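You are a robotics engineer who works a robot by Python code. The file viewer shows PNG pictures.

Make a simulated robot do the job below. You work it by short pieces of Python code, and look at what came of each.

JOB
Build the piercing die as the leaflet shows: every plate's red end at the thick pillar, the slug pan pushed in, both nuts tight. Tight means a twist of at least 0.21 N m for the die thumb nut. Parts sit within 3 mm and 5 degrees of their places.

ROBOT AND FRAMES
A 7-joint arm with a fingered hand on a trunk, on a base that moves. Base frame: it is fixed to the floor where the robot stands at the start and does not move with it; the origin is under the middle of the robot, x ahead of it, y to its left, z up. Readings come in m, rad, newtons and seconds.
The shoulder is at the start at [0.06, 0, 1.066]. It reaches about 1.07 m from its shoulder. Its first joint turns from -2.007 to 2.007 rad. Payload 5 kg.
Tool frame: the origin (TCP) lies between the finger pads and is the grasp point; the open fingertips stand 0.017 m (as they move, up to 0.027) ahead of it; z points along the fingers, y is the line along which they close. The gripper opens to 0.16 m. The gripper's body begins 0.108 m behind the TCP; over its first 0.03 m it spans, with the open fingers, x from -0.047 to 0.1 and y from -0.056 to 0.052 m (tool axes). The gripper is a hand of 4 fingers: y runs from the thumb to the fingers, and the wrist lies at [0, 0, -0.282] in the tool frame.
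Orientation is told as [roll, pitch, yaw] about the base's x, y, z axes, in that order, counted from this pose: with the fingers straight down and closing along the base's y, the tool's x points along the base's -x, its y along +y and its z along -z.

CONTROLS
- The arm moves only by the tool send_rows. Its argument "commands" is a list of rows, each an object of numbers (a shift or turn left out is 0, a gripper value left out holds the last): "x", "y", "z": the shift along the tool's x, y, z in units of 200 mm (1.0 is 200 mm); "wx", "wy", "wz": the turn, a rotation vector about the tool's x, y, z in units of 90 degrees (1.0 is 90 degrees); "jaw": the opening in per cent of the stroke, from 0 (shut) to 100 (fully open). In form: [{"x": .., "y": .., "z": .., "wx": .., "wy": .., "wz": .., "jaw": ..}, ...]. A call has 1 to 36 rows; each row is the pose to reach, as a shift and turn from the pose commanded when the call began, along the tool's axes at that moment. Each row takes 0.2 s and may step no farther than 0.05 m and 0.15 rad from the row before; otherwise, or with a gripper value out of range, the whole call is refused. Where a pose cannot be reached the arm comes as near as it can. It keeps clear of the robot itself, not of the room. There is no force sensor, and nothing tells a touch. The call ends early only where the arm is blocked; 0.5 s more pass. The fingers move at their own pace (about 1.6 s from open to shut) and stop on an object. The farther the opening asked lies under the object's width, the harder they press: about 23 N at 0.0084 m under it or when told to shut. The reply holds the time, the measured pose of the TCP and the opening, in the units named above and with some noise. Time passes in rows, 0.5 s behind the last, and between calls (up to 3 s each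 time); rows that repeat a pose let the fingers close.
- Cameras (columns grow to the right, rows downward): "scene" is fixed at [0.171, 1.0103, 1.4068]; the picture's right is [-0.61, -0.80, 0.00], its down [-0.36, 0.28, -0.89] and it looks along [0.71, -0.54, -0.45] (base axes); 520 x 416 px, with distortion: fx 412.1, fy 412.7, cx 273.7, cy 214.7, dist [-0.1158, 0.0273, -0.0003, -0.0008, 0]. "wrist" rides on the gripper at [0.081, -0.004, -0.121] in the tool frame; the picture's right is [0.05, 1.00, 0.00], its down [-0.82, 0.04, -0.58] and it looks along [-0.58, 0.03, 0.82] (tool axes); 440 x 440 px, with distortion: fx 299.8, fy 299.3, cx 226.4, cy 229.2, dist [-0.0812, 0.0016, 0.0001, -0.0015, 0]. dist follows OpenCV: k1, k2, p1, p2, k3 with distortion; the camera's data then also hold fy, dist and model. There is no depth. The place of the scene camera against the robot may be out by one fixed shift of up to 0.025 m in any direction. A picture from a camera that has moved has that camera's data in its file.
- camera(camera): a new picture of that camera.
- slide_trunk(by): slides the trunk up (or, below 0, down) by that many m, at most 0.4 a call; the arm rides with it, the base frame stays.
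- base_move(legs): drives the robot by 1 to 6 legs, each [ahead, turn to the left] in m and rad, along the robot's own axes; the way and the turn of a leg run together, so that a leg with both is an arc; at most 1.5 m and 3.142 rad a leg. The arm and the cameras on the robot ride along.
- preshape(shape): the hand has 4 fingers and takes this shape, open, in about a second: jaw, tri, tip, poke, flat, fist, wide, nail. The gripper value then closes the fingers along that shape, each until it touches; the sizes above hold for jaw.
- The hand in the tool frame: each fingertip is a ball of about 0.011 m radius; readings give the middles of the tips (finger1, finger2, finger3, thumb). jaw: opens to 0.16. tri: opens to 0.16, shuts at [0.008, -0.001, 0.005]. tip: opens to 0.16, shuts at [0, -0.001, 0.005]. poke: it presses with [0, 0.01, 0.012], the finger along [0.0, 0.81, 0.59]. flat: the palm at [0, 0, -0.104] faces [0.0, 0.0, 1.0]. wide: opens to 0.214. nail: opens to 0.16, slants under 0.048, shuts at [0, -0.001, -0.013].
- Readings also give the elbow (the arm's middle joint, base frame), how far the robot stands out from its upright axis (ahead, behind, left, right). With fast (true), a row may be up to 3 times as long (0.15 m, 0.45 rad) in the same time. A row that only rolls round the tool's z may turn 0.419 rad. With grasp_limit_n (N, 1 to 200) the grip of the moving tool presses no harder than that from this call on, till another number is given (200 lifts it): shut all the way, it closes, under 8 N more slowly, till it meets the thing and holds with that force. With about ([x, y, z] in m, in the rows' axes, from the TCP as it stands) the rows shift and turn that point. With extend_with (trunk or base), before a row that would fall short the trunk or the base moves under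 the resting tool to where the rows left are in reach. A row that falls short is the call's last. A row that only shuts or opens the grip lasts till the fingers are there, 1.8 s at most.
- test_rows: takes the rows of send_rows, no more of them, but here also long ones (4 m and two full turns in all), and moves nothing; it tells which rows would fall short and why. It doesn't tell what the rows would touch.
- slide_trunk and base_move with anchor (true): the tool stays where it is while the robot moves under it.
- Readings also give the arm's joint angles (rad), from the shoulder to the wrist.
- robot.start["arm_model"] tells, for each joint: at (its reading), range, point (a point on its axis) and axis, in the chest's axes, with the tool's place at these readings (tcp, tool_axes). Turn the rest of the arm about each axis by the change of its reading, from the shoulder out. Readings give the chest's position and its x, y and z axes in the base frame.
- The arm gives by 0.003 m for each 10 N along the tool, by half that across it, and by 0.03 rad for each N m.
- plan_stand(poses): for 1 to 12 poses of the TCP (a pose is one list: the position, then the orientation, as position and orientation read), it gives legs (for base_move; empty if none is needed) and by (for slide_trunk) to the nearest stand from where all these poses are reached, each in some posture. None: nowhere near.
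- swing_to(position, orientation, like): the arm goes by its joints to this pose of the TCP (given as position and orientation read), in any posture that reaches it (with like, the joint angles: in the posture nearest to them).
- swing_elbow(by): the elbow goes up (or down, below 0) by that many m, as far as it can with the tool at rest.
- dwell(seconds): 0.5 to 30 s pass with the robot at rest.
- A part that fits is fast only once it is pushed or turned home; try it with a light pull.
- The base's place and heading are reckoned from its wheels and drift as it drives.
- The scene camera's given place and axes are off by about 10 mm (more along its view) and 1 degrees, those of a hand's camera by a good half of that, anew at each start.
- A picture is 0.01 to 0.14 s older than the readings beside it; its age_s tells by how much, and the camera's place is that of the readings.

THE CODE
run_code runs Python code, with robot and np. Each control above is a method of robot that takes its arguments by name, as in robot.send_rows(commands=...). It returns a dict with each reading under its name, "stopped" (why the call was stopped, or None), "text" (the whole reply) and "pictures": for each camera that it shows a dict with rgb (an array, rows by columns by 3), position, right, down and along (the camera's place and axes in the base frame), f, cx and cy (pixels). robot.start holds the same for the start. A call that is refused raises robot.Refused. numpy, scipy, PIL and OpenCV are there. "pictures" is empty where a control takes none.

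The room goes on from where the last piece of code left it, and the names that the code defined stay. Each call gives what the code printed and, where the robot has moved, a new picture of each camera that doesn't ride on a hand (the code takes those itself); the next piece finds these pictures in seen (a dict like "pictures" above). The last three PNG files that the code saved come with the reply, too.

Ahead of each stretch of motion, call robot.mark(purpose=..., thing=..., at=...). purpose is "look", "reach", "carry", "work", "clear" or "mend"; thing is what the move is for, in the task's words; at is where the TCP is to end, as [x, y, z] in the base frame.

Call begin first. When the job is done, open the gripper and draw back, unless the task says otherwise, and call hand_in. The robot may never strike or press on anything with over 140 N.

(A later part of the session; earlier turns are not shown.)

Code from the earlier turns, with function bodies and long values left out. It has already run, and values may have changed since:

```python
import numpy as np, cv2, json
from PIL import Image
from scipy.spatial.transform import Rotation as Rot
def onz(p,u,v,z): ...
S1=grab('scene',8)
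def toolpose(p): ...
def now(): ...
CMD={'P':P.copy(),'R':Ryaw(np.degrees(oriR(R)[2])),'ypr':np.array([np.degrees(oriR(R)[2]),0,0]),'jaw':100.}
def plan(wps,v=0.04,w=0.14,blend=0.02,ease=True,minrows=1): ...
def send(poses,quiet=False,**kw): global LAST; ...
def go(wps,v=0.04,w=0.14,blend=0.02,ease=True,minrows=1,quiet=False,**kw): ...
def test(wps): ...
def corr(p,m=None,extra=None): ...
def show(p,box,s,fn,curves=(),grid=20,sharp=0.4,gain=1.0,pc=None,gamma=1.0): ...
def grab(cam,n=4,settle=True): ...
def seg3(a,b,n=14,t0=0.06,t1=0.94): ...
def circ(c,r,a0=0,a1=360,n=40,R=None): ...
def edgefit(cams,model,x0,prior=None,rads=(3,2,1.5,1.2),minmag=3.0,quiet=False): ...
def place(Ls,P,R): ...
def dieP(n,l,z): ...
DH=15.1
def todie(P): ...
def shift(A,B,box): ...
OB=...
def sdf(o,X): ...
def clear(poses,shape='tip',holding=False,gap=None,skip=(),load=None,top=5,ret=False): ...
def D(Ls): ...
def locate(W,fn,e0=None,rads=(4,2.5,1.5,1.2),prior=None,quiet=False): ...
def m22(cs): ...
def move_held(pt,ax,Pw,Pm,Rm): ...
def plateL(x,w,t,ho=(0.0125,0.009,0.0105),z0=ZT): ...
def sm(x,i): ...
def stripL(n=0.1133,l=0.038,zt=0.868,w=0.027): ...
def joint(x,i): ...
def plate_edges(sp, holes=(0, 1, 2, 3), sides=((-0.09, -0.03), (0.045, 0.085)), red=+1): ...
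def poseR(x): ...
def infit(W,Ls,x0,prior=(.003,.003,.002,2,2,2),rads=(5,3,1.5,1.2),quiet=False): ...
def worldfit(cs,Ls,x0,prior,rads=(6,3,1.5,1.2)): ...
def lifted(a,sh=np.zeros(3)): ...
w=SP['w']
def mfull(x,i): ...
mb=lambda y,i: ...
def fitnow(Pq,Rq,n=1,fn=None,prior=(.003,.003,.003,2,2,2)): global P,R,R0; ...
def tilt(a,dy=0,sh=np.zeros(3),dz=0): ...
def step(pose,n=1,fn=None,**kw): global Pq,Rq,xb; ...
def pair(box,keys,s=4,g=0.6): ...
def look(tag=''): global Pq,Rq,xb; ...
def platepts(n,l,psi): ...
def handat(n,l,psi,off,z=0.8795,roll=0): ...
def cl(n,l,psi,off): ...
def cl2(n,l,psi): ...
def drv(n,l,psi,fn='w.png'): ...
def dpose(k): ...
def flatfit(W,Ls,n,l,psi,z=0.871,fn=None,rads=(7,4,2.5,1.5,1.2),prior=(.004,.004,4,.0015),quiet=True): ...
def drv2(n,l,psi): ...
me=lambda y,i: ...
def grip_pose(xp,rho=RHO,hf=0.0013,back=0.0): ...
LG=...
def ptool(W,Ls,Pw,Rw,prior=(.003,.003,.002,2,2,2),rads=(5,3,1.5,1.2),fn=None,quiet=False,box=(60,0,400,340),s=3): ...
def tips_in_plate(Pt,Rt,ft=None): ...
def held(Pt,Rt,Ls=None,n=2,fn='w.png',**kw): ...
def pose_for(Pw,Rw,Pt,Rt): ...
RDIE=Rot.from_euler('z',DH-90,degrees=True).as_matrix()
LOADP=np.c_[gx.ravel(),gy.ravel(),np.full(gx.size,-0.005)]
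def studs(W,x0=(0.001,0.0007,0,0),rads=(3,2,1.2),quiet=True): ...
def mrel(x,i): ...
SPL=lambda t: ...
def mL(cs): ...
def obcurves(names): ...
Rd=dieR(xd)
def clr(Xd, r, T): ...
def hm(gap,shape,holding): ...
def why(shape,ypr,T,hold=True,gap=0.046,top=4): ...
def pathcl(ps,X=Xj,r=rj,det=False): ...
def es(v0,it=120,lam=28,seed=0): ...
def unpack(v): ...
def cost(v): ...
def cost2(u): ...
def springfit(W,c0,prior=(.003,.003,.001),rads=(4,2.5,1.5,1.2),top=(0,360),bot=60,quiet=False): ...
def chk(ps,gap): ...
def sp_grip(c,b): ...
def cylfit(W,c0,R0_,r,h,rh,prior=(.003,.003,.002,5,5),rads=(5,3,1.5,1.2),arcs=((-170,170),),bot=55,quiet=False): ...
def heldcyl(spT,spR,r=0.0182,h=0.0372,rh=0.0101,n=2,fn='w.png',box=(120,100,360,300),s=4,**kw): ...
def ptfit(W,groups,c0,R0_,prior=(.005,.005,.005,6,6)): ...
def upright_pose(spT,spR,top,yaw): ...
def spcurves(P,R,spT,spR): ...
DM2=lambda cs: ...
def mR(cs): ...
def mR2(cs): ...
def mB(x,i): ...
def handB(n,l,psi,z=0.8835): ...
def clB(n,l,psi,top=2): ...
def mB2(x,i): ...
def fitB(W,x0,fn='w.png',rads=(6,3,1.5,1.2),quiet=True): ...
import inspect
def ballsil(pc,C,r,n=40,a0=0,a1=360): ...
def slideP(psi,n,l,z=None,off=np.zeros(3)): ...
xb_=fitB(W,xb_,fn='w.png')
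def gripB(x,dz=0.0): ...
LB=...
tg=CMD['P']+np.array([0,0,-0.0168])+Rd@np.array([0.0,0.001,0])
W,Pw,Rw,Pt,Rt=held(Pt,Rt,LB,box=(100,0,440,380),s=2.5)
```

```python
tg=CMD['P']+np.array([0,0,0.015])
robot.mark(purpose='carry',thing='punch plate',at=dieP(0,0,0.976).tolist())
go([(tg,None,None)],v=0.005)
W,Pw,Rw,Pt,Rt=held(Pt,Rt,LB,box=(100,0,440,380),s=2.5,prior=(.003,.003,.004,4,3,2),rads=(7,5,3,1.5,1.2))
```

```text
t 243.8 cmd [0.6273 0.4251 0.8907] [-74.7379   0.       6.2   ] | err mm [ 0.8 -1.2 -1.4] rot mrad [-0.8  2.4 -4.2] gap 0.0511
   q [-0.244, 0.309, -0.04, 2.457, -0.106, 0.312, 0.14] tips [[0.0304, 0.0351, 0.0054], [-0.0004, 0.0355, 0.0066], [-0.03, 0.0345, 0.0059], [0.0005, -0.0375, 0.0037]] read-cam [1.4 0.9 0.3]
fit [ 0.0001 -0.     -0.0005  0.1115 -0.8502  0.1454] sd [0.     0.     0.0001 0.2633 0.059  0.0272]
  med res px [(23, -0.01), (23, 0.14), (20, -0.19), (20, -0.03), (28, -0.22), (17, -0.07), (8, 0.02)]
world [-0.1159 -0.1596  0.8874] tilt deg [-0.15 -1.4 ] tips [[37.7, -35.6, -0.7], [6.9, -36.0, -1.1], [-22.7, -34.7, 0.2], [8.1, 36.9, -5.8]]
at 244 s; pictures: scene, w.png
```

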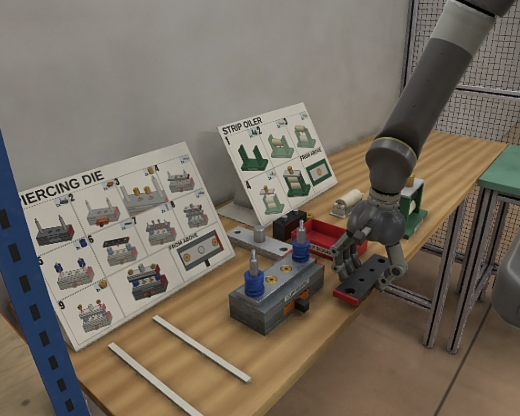

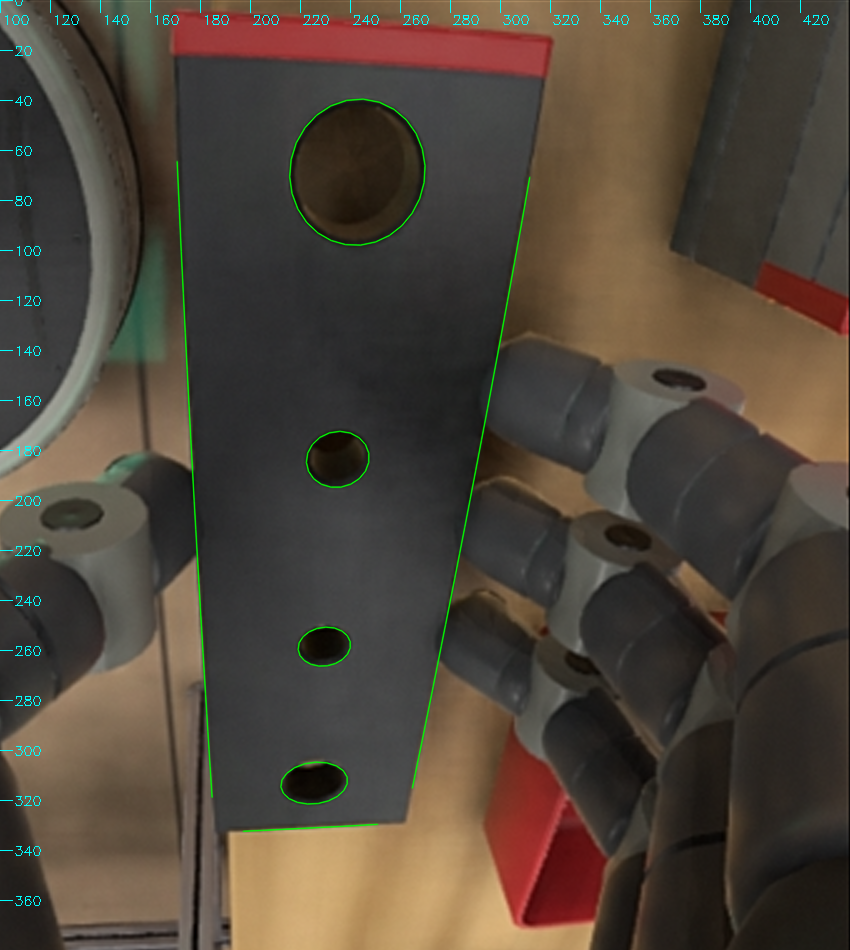

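```python
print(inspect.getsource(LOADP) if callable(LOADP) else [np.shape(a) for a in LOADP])
def loadof(Pt,Rt,th=0.012):
    X=np.array([[x,y,-th/2] for x in np.linspace(-0.088,0.088,15) for y in(-0.0215,0,0.0215)])
    return (Pt+X@Rt.T,np.full(len(X),max(0.0075,th/2)))
Ph,yh=pose_for(dieP(0.001,0.0007,1.0365),RDIE,Pt,Rt)
if yh[0]<0: yh[0]+=360
print(todie(Ph),yh)
y0=CMD['ypr'].copy();ya=lambda f: y0+(yh-y0)*f
wps=[(dieP(-0.113,-0.152,0.935),ya(0.02),None),(dieP(-0.10,-0.135,1.02),ya(0.3),None),(dieP(-0.06,-0.085,1.065),ya(0.62),None),(Ph+[0,0,0.02],ya(0.97),None),(Ph,yh,None)]
ps=plan(wps,v=0.025,w=0.13,blend=0.025)
clear(ps,'jaw',gap=0.051,skip=('black',),load=loadof(Pt,Rt),top=7);test(ps)
```

```text
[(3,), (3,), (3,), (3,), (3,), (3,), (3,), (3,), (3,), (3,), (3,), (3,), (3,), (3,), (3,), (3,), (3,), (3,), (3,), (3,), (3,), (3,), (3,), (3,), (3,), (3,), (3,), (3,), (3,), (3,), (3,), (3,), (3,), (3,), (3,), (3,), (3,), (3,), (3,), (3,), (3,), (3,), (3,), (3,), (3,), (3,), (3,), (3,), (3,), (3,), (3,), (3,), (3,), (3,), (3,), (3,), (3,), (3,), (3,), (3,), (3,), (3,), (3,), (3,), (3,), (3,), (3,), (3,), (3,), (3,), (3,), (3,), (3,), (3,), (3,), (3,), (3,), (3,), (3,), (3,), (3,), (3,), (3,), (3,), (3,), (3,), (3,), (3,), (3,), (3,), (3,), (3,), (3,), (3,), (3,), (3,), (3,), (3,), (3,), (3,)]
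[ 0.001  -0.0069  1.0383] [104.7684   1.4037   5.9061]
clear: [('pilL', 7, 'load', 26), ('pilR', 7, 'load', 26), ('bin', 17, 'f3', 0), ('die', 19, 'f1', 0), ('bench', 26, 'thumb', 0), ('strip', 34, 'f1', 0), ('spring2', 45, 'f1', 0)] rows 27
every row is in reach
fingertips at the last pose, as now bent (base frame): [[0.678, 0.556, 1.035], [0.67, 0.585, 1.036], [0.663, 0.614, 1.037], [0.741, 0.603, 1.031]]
at 244 s; pictures: scene
```

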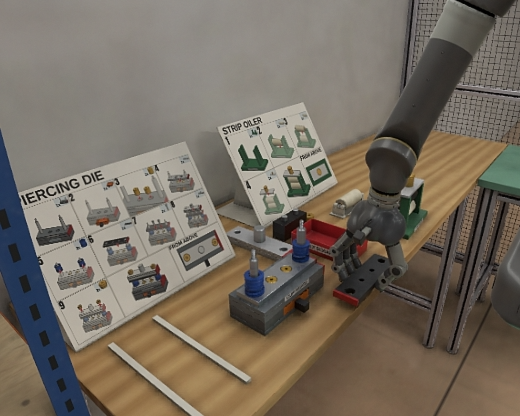

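```python
wps[-1]=(Ph+[0,0,0.003],yh,None)
ps=plan(wps,v=0.025,w=0.13,blend=0.025)
send(ps)
W,Pw,Rw,Pt,Rt=held(Pt,Rt,LB,box=(100,0,440,380),s=2.5,prior=(.003,.003,.004,4,3,2),rads=(7,5,3,1.5,1.2))
xs,cs=studs(W);print(xs)
show(W,(100,0,440,380),2.5,'w.png',place(LB,Pw,Rw)+cs,gamma=0.7)
```

```text
t 249.6 cmd [0.7032 0.5946 1.0413] [104.7684   1.4037   5.9061] | err mm [ 2.5  1.4 -1.7] rot mrad [ 1.9 -1.6 -0.3] gap 0.0
   q [-0.08, 0.45, 0.396, 1.719, -0.473, 1.278, -3.0] tips [[0.0303, 0.0045, 0.0035], [-0.001, 0.0116, 0.0083], [-0.0301, 0.0011, 0.0033], [-0.0002, -0.0063, 0.0026]] read-cam [-0.1 -0.4  2.7]
fit [-0.0002  0.0013 -0.0017 -0.021   3.3345 -0.8503] sd [0.0001 0.0001 0.0002 0.3957 0.099  0.0463]
  med res px [(10, -0.3), (13, 0.23), (15, -0.02), (8, 0.65), (16, 0.1), (5, -0.0), (8, -0.07)]
world [0.0039 0.0026 1.0361] tilt deg [-0.15 -3.42] tips [[39.1, -4.5, 2.0], [8.0, -12.4, -3.1], [-21.3, -1.7, -0.2], [8.5, 6.0, 0.7]]
[ 0.0009  0.001  -0.0001  0.0004]
at 250 s; pictures: scene, w.png
```

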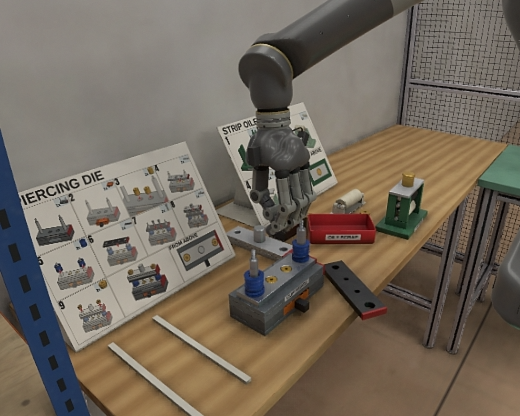

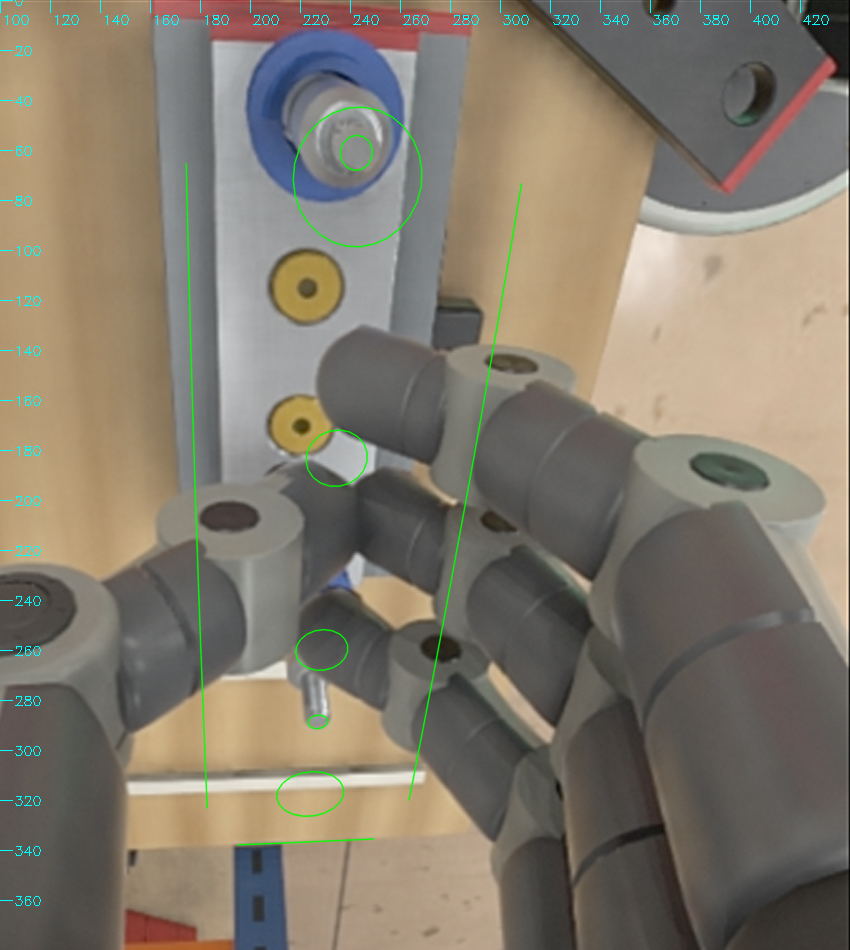

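```python
S=grab('scene',8)
show(S,(210,170,440,350),4,'s.png',gamma=0.8)
W=grab('wrist',4,False)
show(W,(0,0,440,440),2,'w.png',gamma=0.7)
```

```text
at 256 s; pictures: s.png, w.png
```

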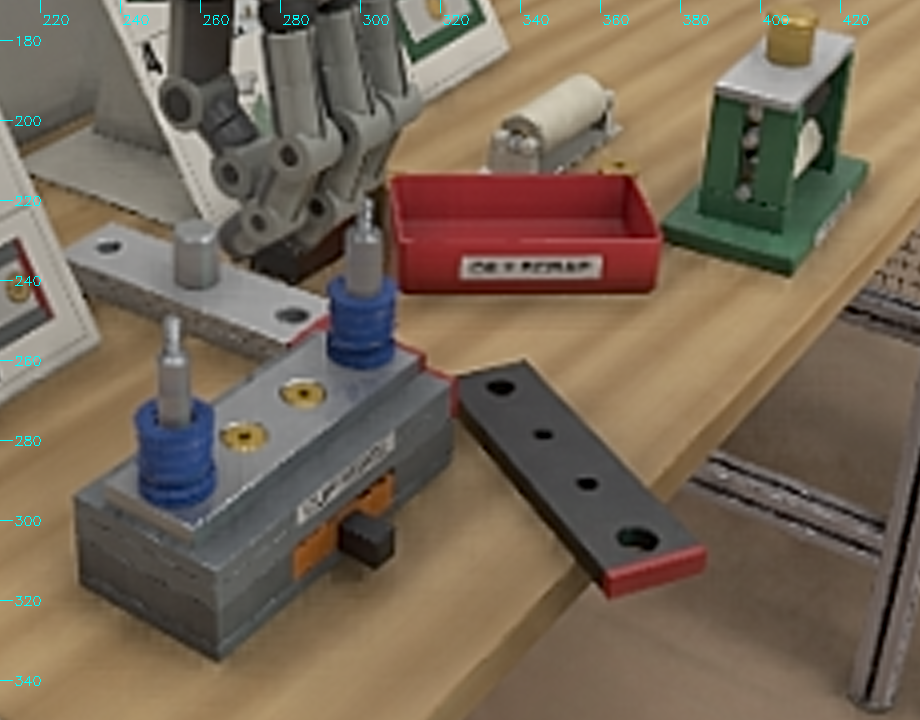

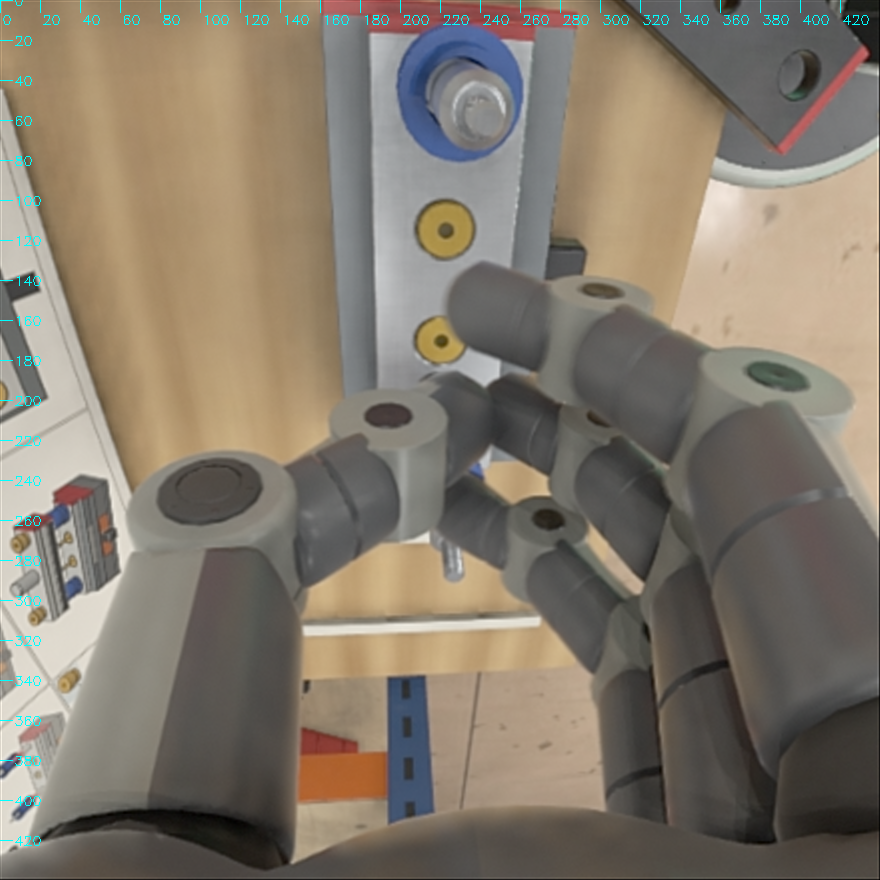

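```python
a=show(S1,(250,170,440,290),5,None,gamma=0.8);b=show(S,(250,170,440,290),5,None,gamma=0.8)
Image.fromarray(np.vstack([a,b])).save('s.png')
for nm,box in dict(oiler=(385,175,428,238),cradle=(332,188,366,210),top=(228,222,262,250),die=(228,285,300,335),leaf2=(225,105,255,170)).items():
    try: print(nm,shift(S1,S,box))
    except Exception as e: print(nm,'ERR')
```

```text
oiler (array([ 0.09, -0.06]), 0.977)
cradle (array([-0.01,  0.05]), 0.965)
top (array([-0.25, -0.18]), 0.981)
die (array([0.78, 0.11]), 0.661)
leaf2 (array([-0.19, -0.22]), 0.734)
at 256 s; pictures: s.png
```

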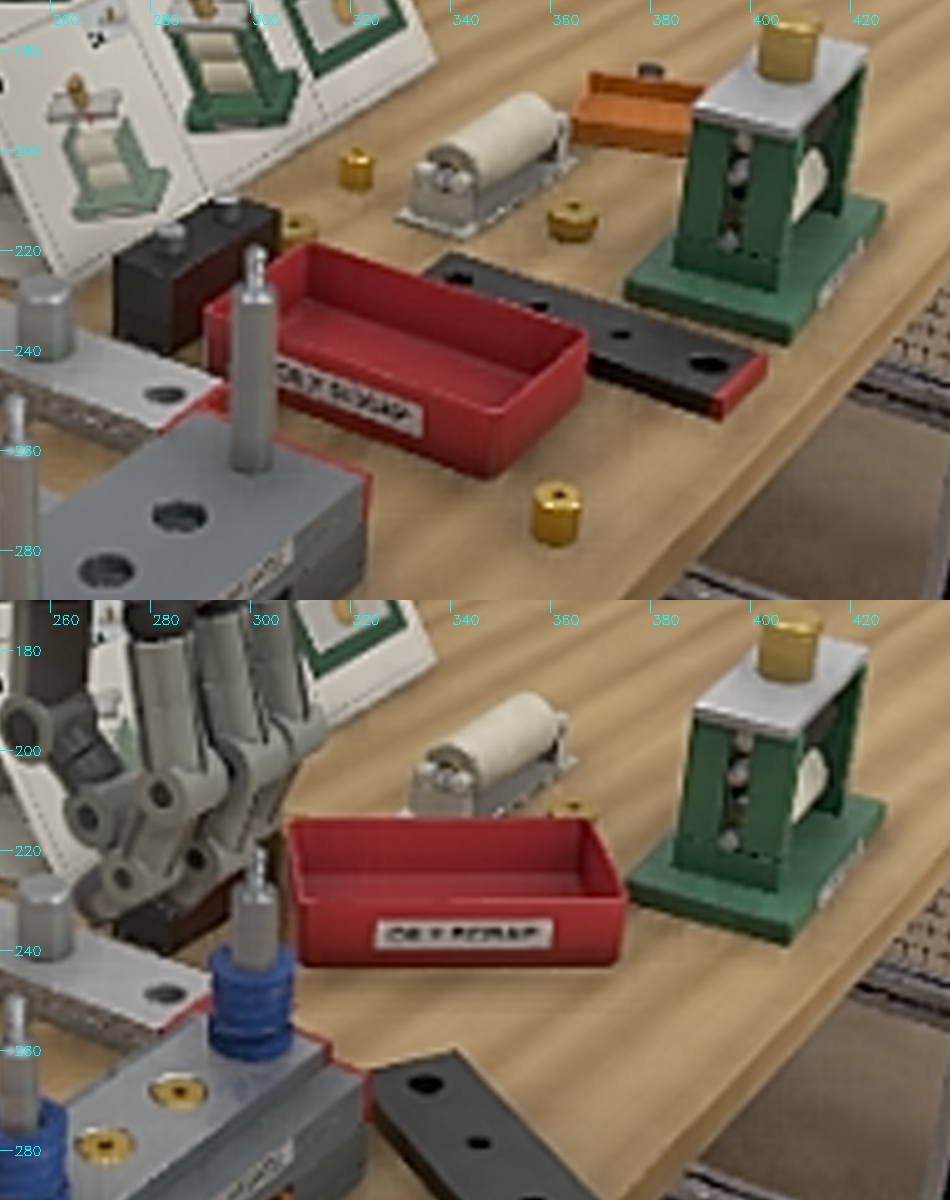

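```python
sc=corr(S);sc1=corr(S1)
for nm,pc_,uvs in(('was',sc1,[(313,218.5),(367,235.5),(347,252.5),(291,233.5)]),('now',sc,[(307.5,213.5),(366.5,213.5),(375.5,230),(309,230)])):
    C=np.array([todie(onz(pc_,*uv,0.899)) for uv in uvs]);print(nm,np.round(C[:,:2],3).tolist(),'centre',np.round(C.mean(0),4))
def mbin(x,i,hl=0.0835,hw=0.0485):
    Ls=[seg3([-hl+.012,hw,0],[hl-.012,hw,0],20),seg3([-hl+.012,-hw,0],[hl-.012,-hw,0],20),seg3([hl,-hw+.012,0],[hl,hw-.012,0],10),seg3([-hl,-hw+.012,0],[-hl,hw-.012,0],10)]
    return place(Ls,dieP(x[0],x[1],0.899),Rot.from_euler('z',DH+x[2],degrees=True).as_matrix())
for uv in[(335,266.5),(345.5,278.5),(356.8,290.8),(369,304.5)]: print(np.round(todie(onz(sc,*uv,0.8725)),4))
for uv in[(398.5,37),(362.5,0)]: print(np.round(todie(onz(corr(W),*uv,0.8725)),4))
```

```text
was [[0.111, -0.29], [-0.047, -0.294], [-0.048, -0.193], [0.108, -0.187]] centre [ 0.031 -0.241  0.899]
now [[0.14, -0.306], [0.012, -0.406], [-0.051, -0.333], [0.083, -0.23]] centre [ 0.046  -0.3188  0.899 ]
[-0.0364 -0.1617  0.8725]
[-0.0795 -0.1346  0.8725]
[-0.1208 -0.1099  0.8725]
[-0.1624 -0.0843  0.8725]
[-0.1607 -0.086   0.8725]
[-0.1182 -0.1106  0.8725]
at 256 s; pictures: none, as the robot has not moved
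```

```python
BIN0=(0.0338,-0.246,0.0)
xw=edgefit([sc1],mbin,[0.031,-0.241,1.0],prior=(.01,.01,5),rads=(3,2,1.2),quiet=True)
xn=edgefit([sc],mbin,[0.046,-0.319,37.5],prior=(.01,.01,5),rads=(3,2,1.2),quiet=True)
print('bin was',xw,'now',xn)
a=show(S1,(280,200,390,275),8,None,mbin(xw,0),gamma=0.8);b=show(S,(280,200,390,275),8,None,mbin(xn,0),gamma=0.8)
Image.fromarray(np.vstack([a,b])).save('s.png')
def BXc(n,l,hl,hw,z1,yaw): return ('b',np.array([n,l,(0.85+z1)/2]),np.array([hl,hw,(z1-0.85)/2]),Rot.from_euler('z',yaw,degrees=True).as_matrix())
cb=xn[:2]+np.array(BIN0[:2])-xw[:2]
OB['bin']=BXc(cb[0],cb[1],0.0852,0.05,0.899,xn[2]-xw[2])
xb_=np.array([-0.099,-0.1240,58.5,0.8725])
OB['black']=BXc(xb_[0],xb_[1],0.0938,0.0274,0.8725,90+xb_[2])
def clS(psi,n,l,top=4):
    X,a=platepts(n,l,psi)
    ds=[(sdf(OB[k],X).min(),k) for k in('bin','die','handle','top')]
    P_,y_,_=slideP(psi,n,l)
    o=clear([(P_,y_,75.4)],'tip',skip=('black','bench'),ret=True,top=3)
    ds+=[(v[0],k+':'+v[1]) for k,v in o]
    return [(round(a*1000),b) for a,b in sorted(ds)[:top]]
path=[(58.5,-0.099,-0.124),(66,-0.104,-0.150),(80,-0.108,-0.182),(97,-0.111,-0.208),(115,-0.114,-0.228),(135,-0.117,-0.235),(155,-0.119,-0.226),(170,-0.120,-0.208),(180,-0.121,-0.19)]
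for p in path: print(p,clS(*p))
```

```text
bin was [ 0.033  -0.2406 -0.0992] now [ 0.0464 -0.3196 39.9654]
(58.5, -0.099, -0.124) [(22, 'die'), (31, 'pilR:cam'), (34, 'spring2:f1'), (40, 'strip:f1')]
(66, -0.104, -0.15) [(42, 'pilR:cam'), (43, 'die'), (44, 'bin:f3'), (50, 'top:f1')]
(80, -0.108, -0.182) [(32, 'bin:f3'), (52, 'top:f1'), (60, 'die:f1'), (65, 'die')]
(97, -0.111, -0.208) [(37, 'bin:f3'), (52, 'die:f1'), (58, 'strip:f1'), (67, 'bin')]
(115, -0.114, -0.228) [(36, 'die:f1'), (43, 'strip:f1'), (48, 'spring2:f1'), (64, 'die')]
(135, -0.117, -0.235) [(14, 'die:f1'), (27, 'strip:f1'), (45, 'spring2:f1'), (56, 'die')]
(155, -0.119, -0.226) [(13, 'die:f3'), (22, 'strip:f3'), (38, 'spring2:f3'), (52, 'die')]
(170, -0.12, -0.208) [(14, 'die:f3'), (31, 'strip:f3'), (39, 'die'), (45, 'spring2:f3')]
(180, -0.121, -0.19) [(36, 'die:f3'), (49, 'die'), (50, 'handle:f3'), (52, 'strip:f3')]
at 256 s; pictures: s.png
```

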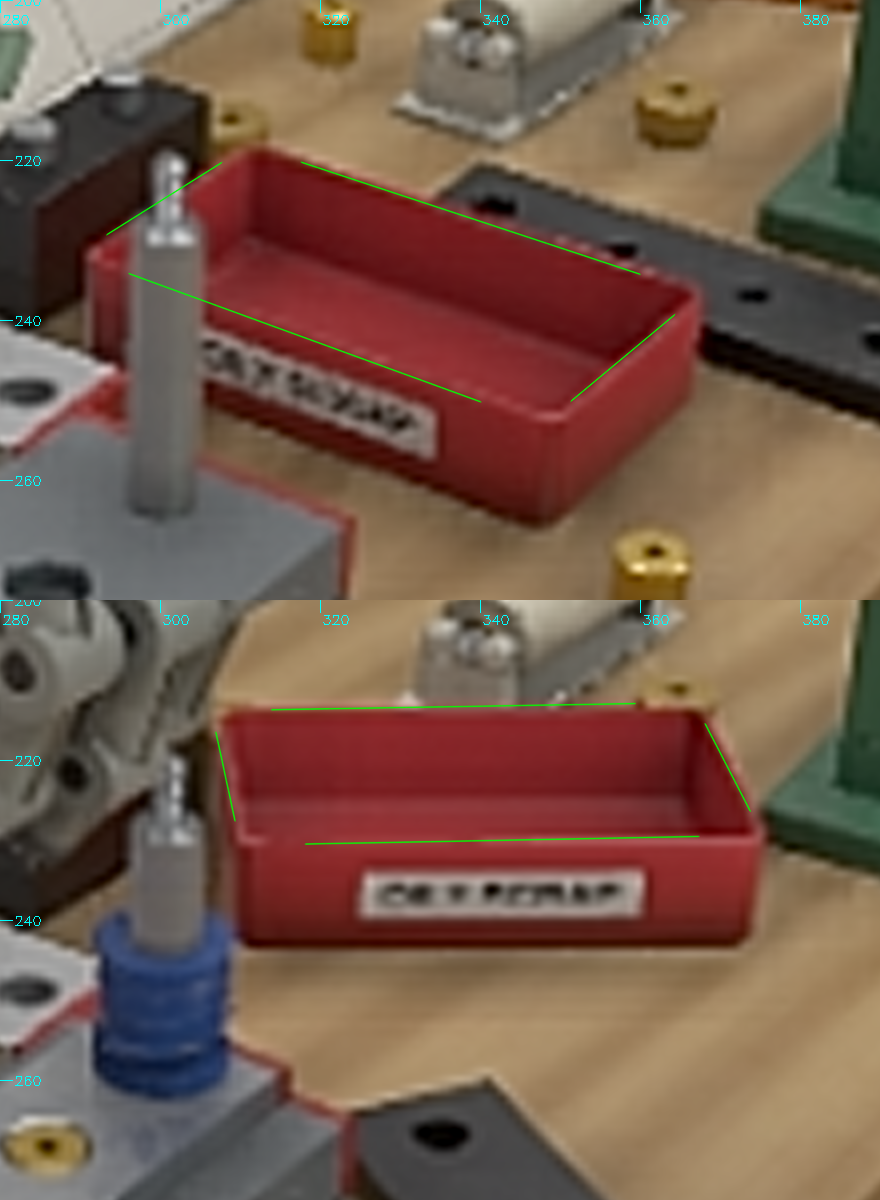

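```python
OB['bin']=BXc(0.047,-0.324,0.0852,0.05,0.899,38.5)
Ph,yh,_=slideP(58.5,-0.099,-0.124,z=0.900)
sv=CMD['jaw'];CMD['jaw']=100
wps=[(dieP(-0.04,-0.05,1.062),[35,0,3],90),(dieP(-0.09,-0.115,1.05),[-65,0,1],75.4),(Ph+[0,0,0.06],yh,75.4),(Ph,yh,75.4)]
ps=plan(wps,v=0.035,w=0.139,blend=0.025);CMD['jaw']=sv
clear(ps,'tip',top=6);test(ps)
```

```text
clear: [('black', 10, 'thumb', 28), ('pilR', 18, 'f2', 20), ('bench', 24, 'f2', 28), ('spring2', 36, 'f1', 28), ('strip', 46, 'f1', 28), ('die', 47, 'f1', 28)] rows 29
every row is in reach
fingertips at the last pose, as now bent (base frame): [[0.651, 0.482, 0.896], [0.652, 0.451, 0.892], [0.632, 0.425, 0.896], [0.636, 0.455, 0.898]]
at 259 s; pictures: scene
```

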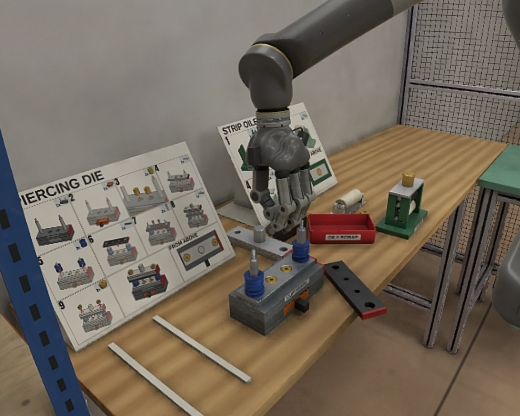

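```python
robot.mark(purpose='mend',thing='punch plate',at=Ph.tolist())
r=robot.preshape(shape='tip');LAST=r;CMD['jaw']=100;print(r['fingertips'],r['stopped'])
wps[-1]=(Ph+[0,0,0.002],yh,75.4)
ps=plan(wps,v=0.035,w=0.139,blend=0.025)
send(ps)
W=grab('wrist',3)
xb_=fitB(W,xb_,fn=None,rads=(8,6,3,1.5,1.2))
show(W,(0,0,440,440),2,'w.png',mB2(xb_,0),gamma=0.7)
S=grab('scene',6)
a=show(S1,(250,170,440,290),5,None,gamma=0.8);b=show(S,(250,170,440,290),5,None,gamma=0.8)
Image.fromarray(np.vstack([a,b])).save('s.png')
```

```text
[[0.0304, 0.122, -0.0123], [-0.0001, 0.0851, 0.0091], [-0.0306, 0.1157, -0.0065], [-0.0004, -0.0864, 0.007]] None
t 265.8 cmd [0.6386 0.455  0.902 ] [-106.2    0.     0.4] | err mm [-0.  -1.  -1.9] rot mrad [ 2.2  2.2 -0.5] gap 0.1193
   q [-0.267, 0.358, -0.023, 2.307, -0.124, 0.55, 0.625] tips [[0.0295, 0.1254, -0.0146], [0.0, 0.07, 0.006], [-0.0303, 0.125, -0.0153], [-0.0002, -0.0723, 0.0042]] read-cam [ 0.7 -1.2  1.2]
plate [-0.0989 -0.1239 58.9219  0.8719] holes in tool [ 0.0007 -0.0754  0.0279] [0.0013 0.0716 0.0285]
at 266 s; pictures: scene, w.png, s.png
```

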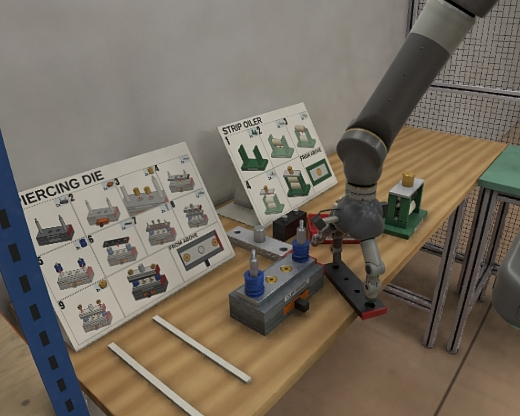

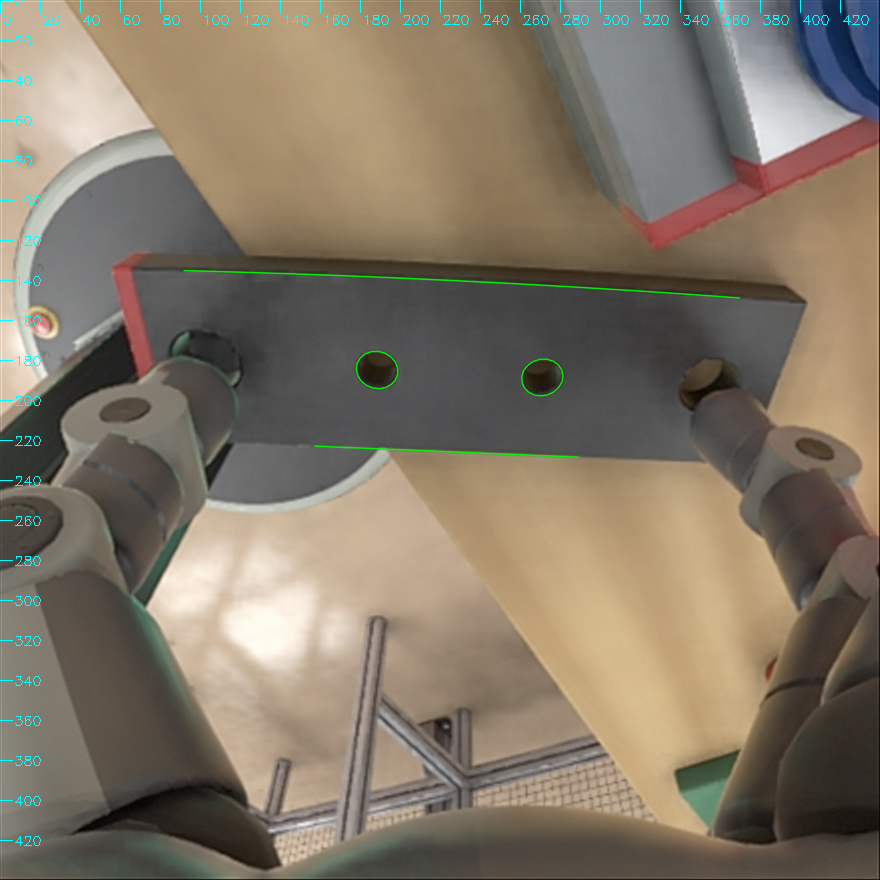

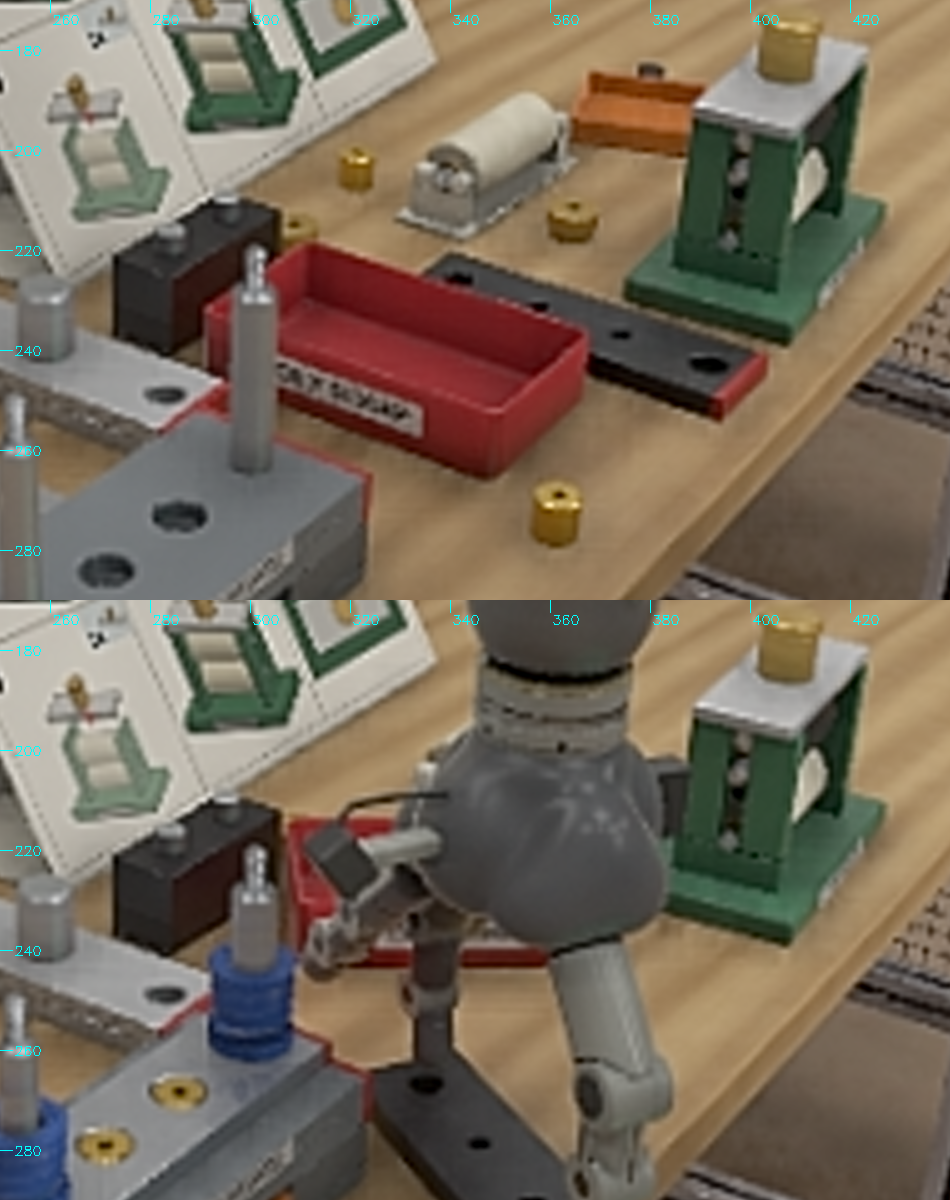

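```python
P,R=now()
tg=CMD['P']+R@np.array([0.0011,-0.0001,0.0175])
go([(tg,CMD['ypr']+[0.3,0,0],None)],v=0.008)
W=grab('wrist',3)
xb_=fitB(W,xb_,fn='w.png')
print(todie(now()[0]),todie(CMD['P']))
```

```text
t 266.9 cmd [0.6389 0.4561 0.8845] [-105.9    0.     0.4] | err mm [ 0.1 -1.2  0. ] rot mrad [ 2.4  5.8 -4.8] gap 0.1188
   q [-0.264, 0.4, -0.019, 2.302, -0.108, 0.506, 0.63] tips [[0.0295, 0.1254, -0.0146], [0.0, 0.07, 0.006], [-0.0303, 0.125, -0.0153], [0.0003, -0.0745, 0.0037]] read-cam [ 2.6 -0.1  2.4]
plate [-0.0996 -0.1239 58.9264  0.8719] holes in tool [-0.0005 -0.076   0.0126] [-0.      0.071   0.0127]
[-0.0973 -0.125   0.8845] [-0.0972 -0.1238  0.8845]
at 267 s; pictures: scene, w.png
```

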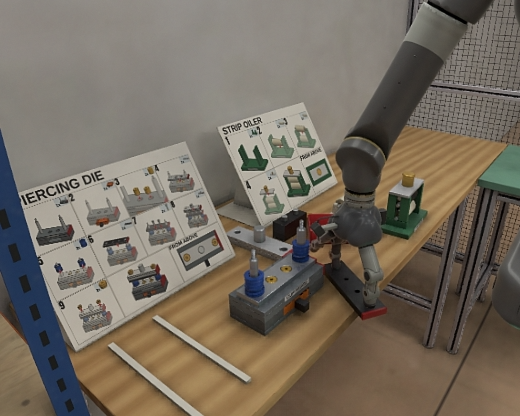

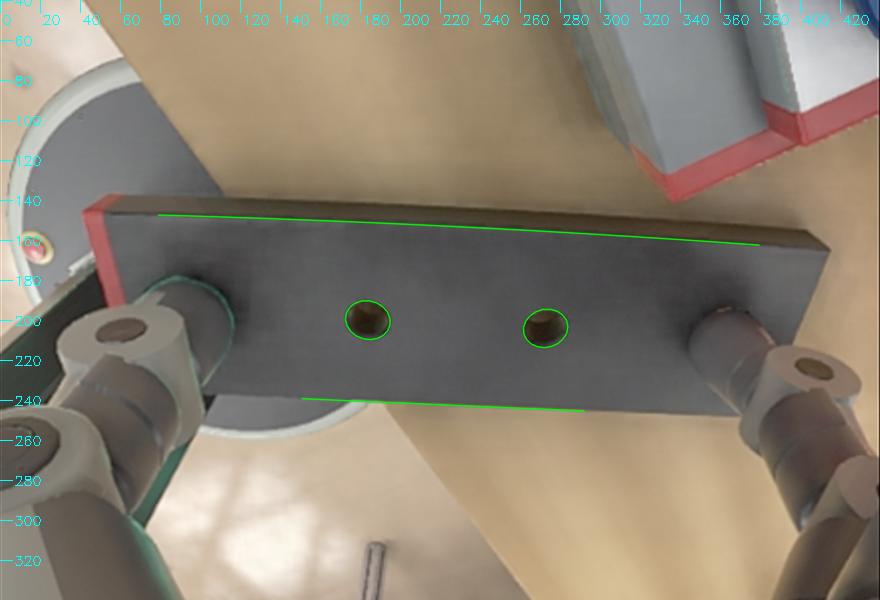

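```python
path=[(66,-0.104,-0.150),(80,-0.108,-0.182),(97,-0.111,-0.209),(115,-0.113,-0.230),(135,-0.116,-0.239)]
ps=plan([slideP(*p,z=0.8838,off=np.array([0.0005,0.001,0])) for p in path],v=0.016,w=0.09,blend=0.012)
print(len(ps));test(ps)
robot.mark(purpose='mend',thing='punch plate',at=slideP(180,-0.121,-0.2)[0].tolist())
send(ps)
W=grab('wrist',3)
P,R=toolpose(W);c=todie(P+R@np.array([0,-0.0015,0.013]))
xb_=fitB(W,np.array([c[0],c[1],135,c[2]]),fn=None,rads=(12,8,5,3,1.5,1.2))
show(W,(0,0,440,440),2,'w.png',mB2(xb_,0)+D([seg3([-0.137,-0.36,0.8592],[-0.137,-0.12,0.8592],30)]),gamma=0.7)
```

```text
17
every row is in reach
fingertips at the last pose, as now bent (base frame): [[0.689, 0.465, 0.9], [0.688, 0.402, 0.878], [0.741, 0.435, 0.9], [0.617, 0.277, 0.879]]
t 270.6 cmd [0.6519 0.3423 0.8838] [-29.7   0.    0.4] | err mm [0.4 1.3 0.1] rot mrad [ 0.3 -2.4 -4.5] gap 0.1207
   q [0.328, 0.37, 0.3, 2.386, -0.38, 0.469, -0.723] tips [[0.0295, 0.1254, -0.0146], [0.0, 0.0706, 0.0071], [-0.0303, 0.125, -0.0153], [0.0003, -0.0745, 0.0037]] read-cam [-0.2 -1.   0.8]
plate [ -0.1145  -0.2371 134.7435   0.8713] holes in tool [ 0.0002 -0.0751  0.012 ] [-0.0003  0.0719  0.0132]
at 271 s; pictures: scene, w.png
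```

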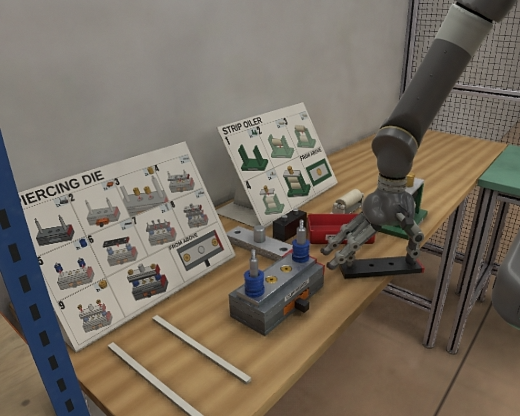

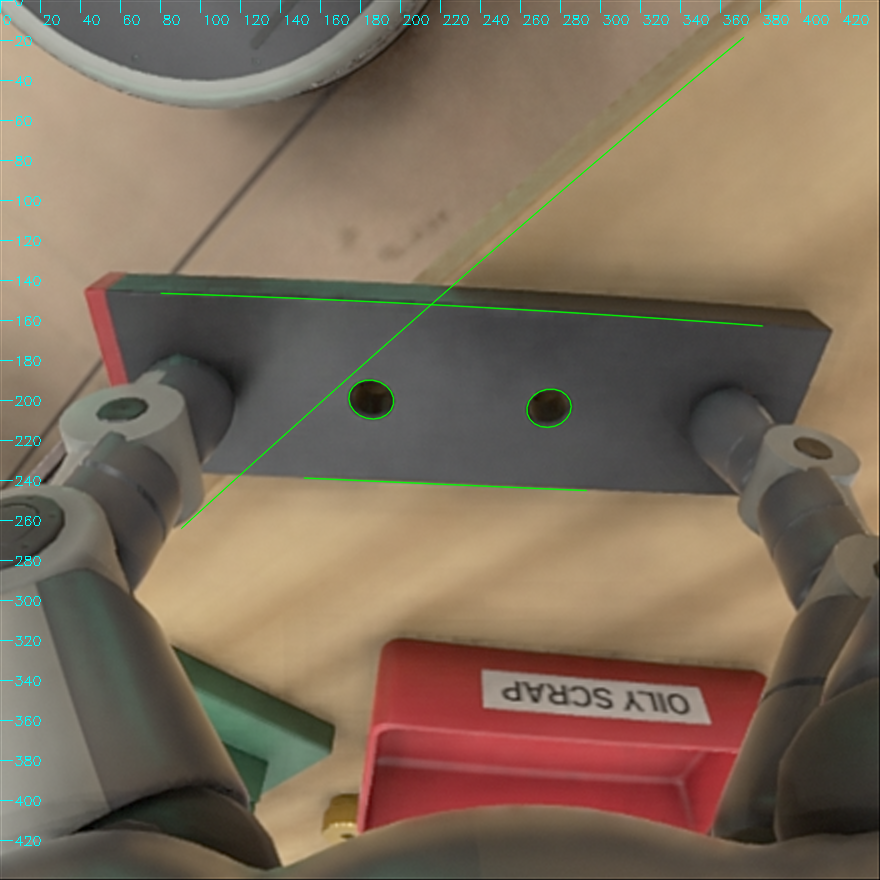

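```python
path=[(155,-0.119,-0.234),(170,-0.1205,-0.222),(180,-0.1215,-0.208)]
for p in path: print(p,clS(*p))
ps=plan([slideP(*p,z=0.8836,off=np.array([0.0,0.0,0])) for p in path],v=0.016,w=0.09,blend=0.012)
send(ps)
W=grab('wrist',3)
P,R=toolpose(W);c=todie(P+R@np.array([0,-0.0015,0.013]))
xb_=fitB(W,np.array([c[0],c[1],180,c[2]]),fn=None,rads=(12,8,5,3,1.5,1.2))
show(W,(0,0,440,440),2,'w.png',mB2(xb_,0)+D([seg3([-0.137,-0.36,0.8592],[-0.137,-0.06,0.8592],30)]),gamma=0.7)
```

```text
(155, -0.119, -0.234) [(21, 'die:f3'), (29, 'strip:f3'), (44, 'spring2:f3'), (60, 'die')]
(170, -0.1205, -0.222) [(14, 'die:f3'), (33, 'strip:f3'), (48, 'die'), (49, 'spring2:f3')]
(180, -0.1215, -0.208) [(36, 'die:f3'), (52, 'die'), (53, 'strip:f3'), (56, 'bin')]
t 273.2 cmd [0.6369 0.3699 0.8836] [15.3  0.   0.4] | err mm [ 2.6 -3.5 -0.1] rot mrad [-3.7 -4.4 -2.8] gap 0.1186
   q [0.421, 0.391, 0.483, 2.4, -0.56, 0.494, -1.278] tips [[0.0295, 0.1254, -0.0146], [0.0, 0.0717, 0.0065], [-0.0303, 0.125, -0.0153], [0.0003, -0.0745, 0.0037]] read-cam [0.3 0.5 2. ]
plate [ -0.1212  -0.2125 179.9709   0.8729] holes in tool [ 0.0014 -0.0754  0.0104] [0.0012 0.0716 0.0107]
at 273 s; pictures: scene, w.png
```

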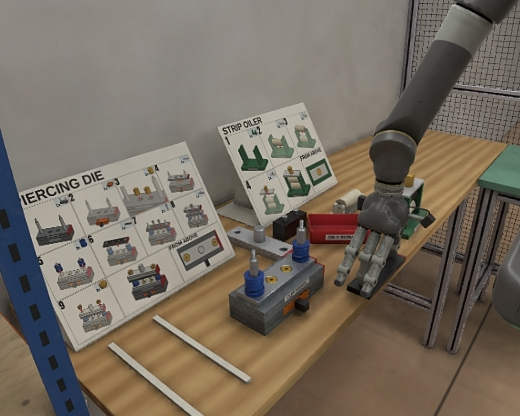

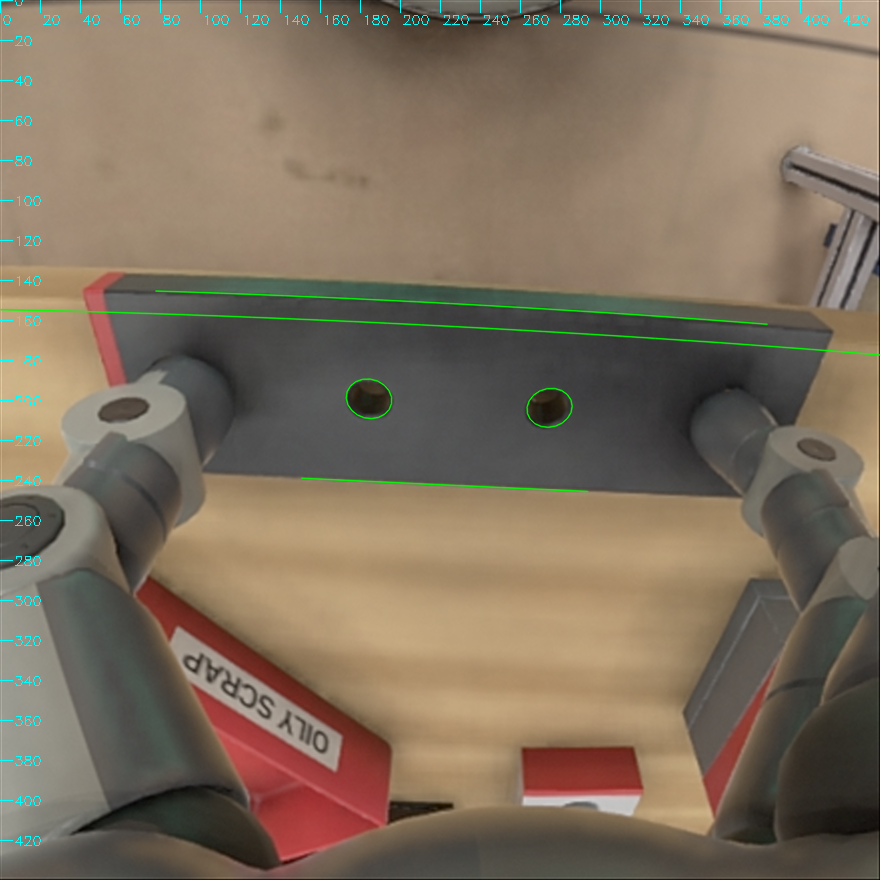

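```python
OB['black']=BXc(xb_[0],xb_[1],0.0938,0.0274,0.8725,90+xb_[2])
tg=CMD['P']+np.array([0,0,0.045])+Rd@np.array([0,-0.003,0])
robot.mark(purpose='clear',thing='punch plate',at=tg.tolist())
go([(CMD['P']+[0,0,0.014]+Rd@np.array([0,-0.002,0]),None,None),(tg,None,None)],v=0.018,blend=0.004)
W=grab('wrist',3)
xb_=fitB(W,xb_,fn='w.png')
ROLL=14.3
xg=xb_.copy();xg[2]-=180
Pg,yg=gripB(xg);Pg[2]-=0.001;print(todie(Pg),yg)
sv=CMD['jaw'];CMD['jaw']=100
ps=plan([(Pg+[0,0,0.045],yg,44),(Pg+[0,0,0.022],yg,44)],v=0.016,w=0.14,blend=0.01)
CMD['jaw']=sv
ps=[(p,y,float(max(44,100-56*(i+1)/6))) for i,(p,y,j) in enumerate(ps)]
clear(ps,'jaw');test(ps+[(Pg,yg,44)])
```

```text
t 274.5 cmd [0.6377 0.367  0.9286] [15.3  0.   0.4] | err mm [ 0.4 -0.6  0.5] rot mrad [ 0.3 -2.9  0.2] gap 0.1197
   q [0.536, 0.272, 0.597, 2.395, -0.445, 0.621, -1.459] tips [[0.0295, 0.1254, -0.0146], [0.0, 0.0717, 0.0065], [-0.0303, 0.125, -0.0153], [0.0001, -0.0724, 0.0036]] read-cam [ 1.2 -1.3  0. ]
plate [ -0.122   -0.2105 179.886    0.8751] holes in tool [ 0.0013 -0.0741  0.0534] [0.0005 0.0729 0.0544]
[-0.1223 -0.2105  0.8714] [-75.014   0.     14.3  ]
clear: [('black', 7, 'thumb', 13), ('bench', 21, 'thumb', 13), ('die', 40, 'f3', 0), ('strip', 57, 'f3', 0), ('spring2', 72, 'f3', 1)] rows 14
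would fall short: row 4, 5 (row 4: joint 4 at its end (1 is at the shoulder); short by 0.004 m and 0.14 rad; the last pose is in reach with the trunk moved by 0.1 m; with extend_with the robot looks for a place from which the rows are in reach)
fingertips at the last pose, as now bent (base frame): [[0.744, 0.424, 0.917], [0.707, 0.383, 0.883], [0.76, 0.366, 0.917], [0.571, 0.347, 0.85]]
at 275 s; pictures: scene, w.png
```

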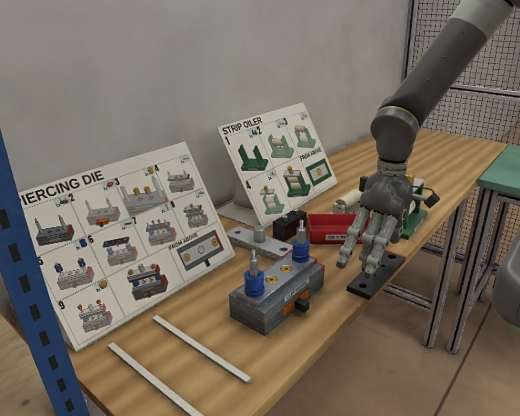

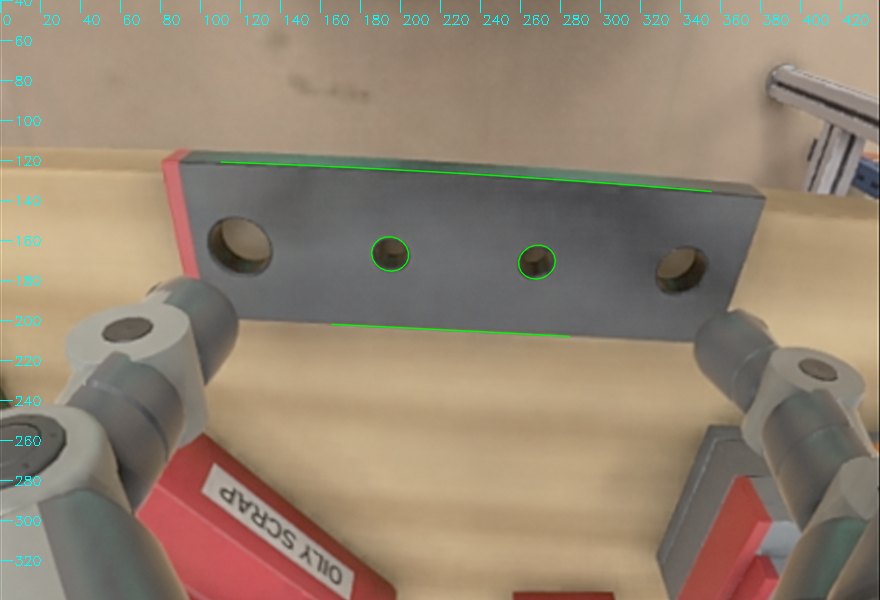

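```python
robot.mark(purpose='reach',thing='punch plate',at=Pg.tolist())
P0,R0=now()
r=robot.slide_trunk(by=-0.18,anchor=True);LAST=r;print(r['stopped'],r['joint angles'],r['chest position'],r['position'],r['t'])
P1,R1=now();print(P1-P0,P1-CMD['P'],Rot.from_matrix(R1@CMD['R'].T).as_rotvec())
W=grab('wrist',3)
xb_=fitB(W,xb_,fn='w.png')
```

```text
None [0.663, -0.145, 0.639, 2.208, -0.234, 1.236, -2.016] [0.2395, 0.2525, 0.9843] [0.6391, 0.3653, 0.9295] 277.7
[-0.0003  0.0002  0.0004] [ 0.0002 -0.0004  0.0008] [ 0.0001 -0.0023 -0.0005]
plate [ -0.122   -0.2105 179.8517   0.8754] holes in tool [ 0.0011 -0.0744  0.0535] [0.0003 0.0726 0.0545]
at 278 s; pictures: scene, w.png
```

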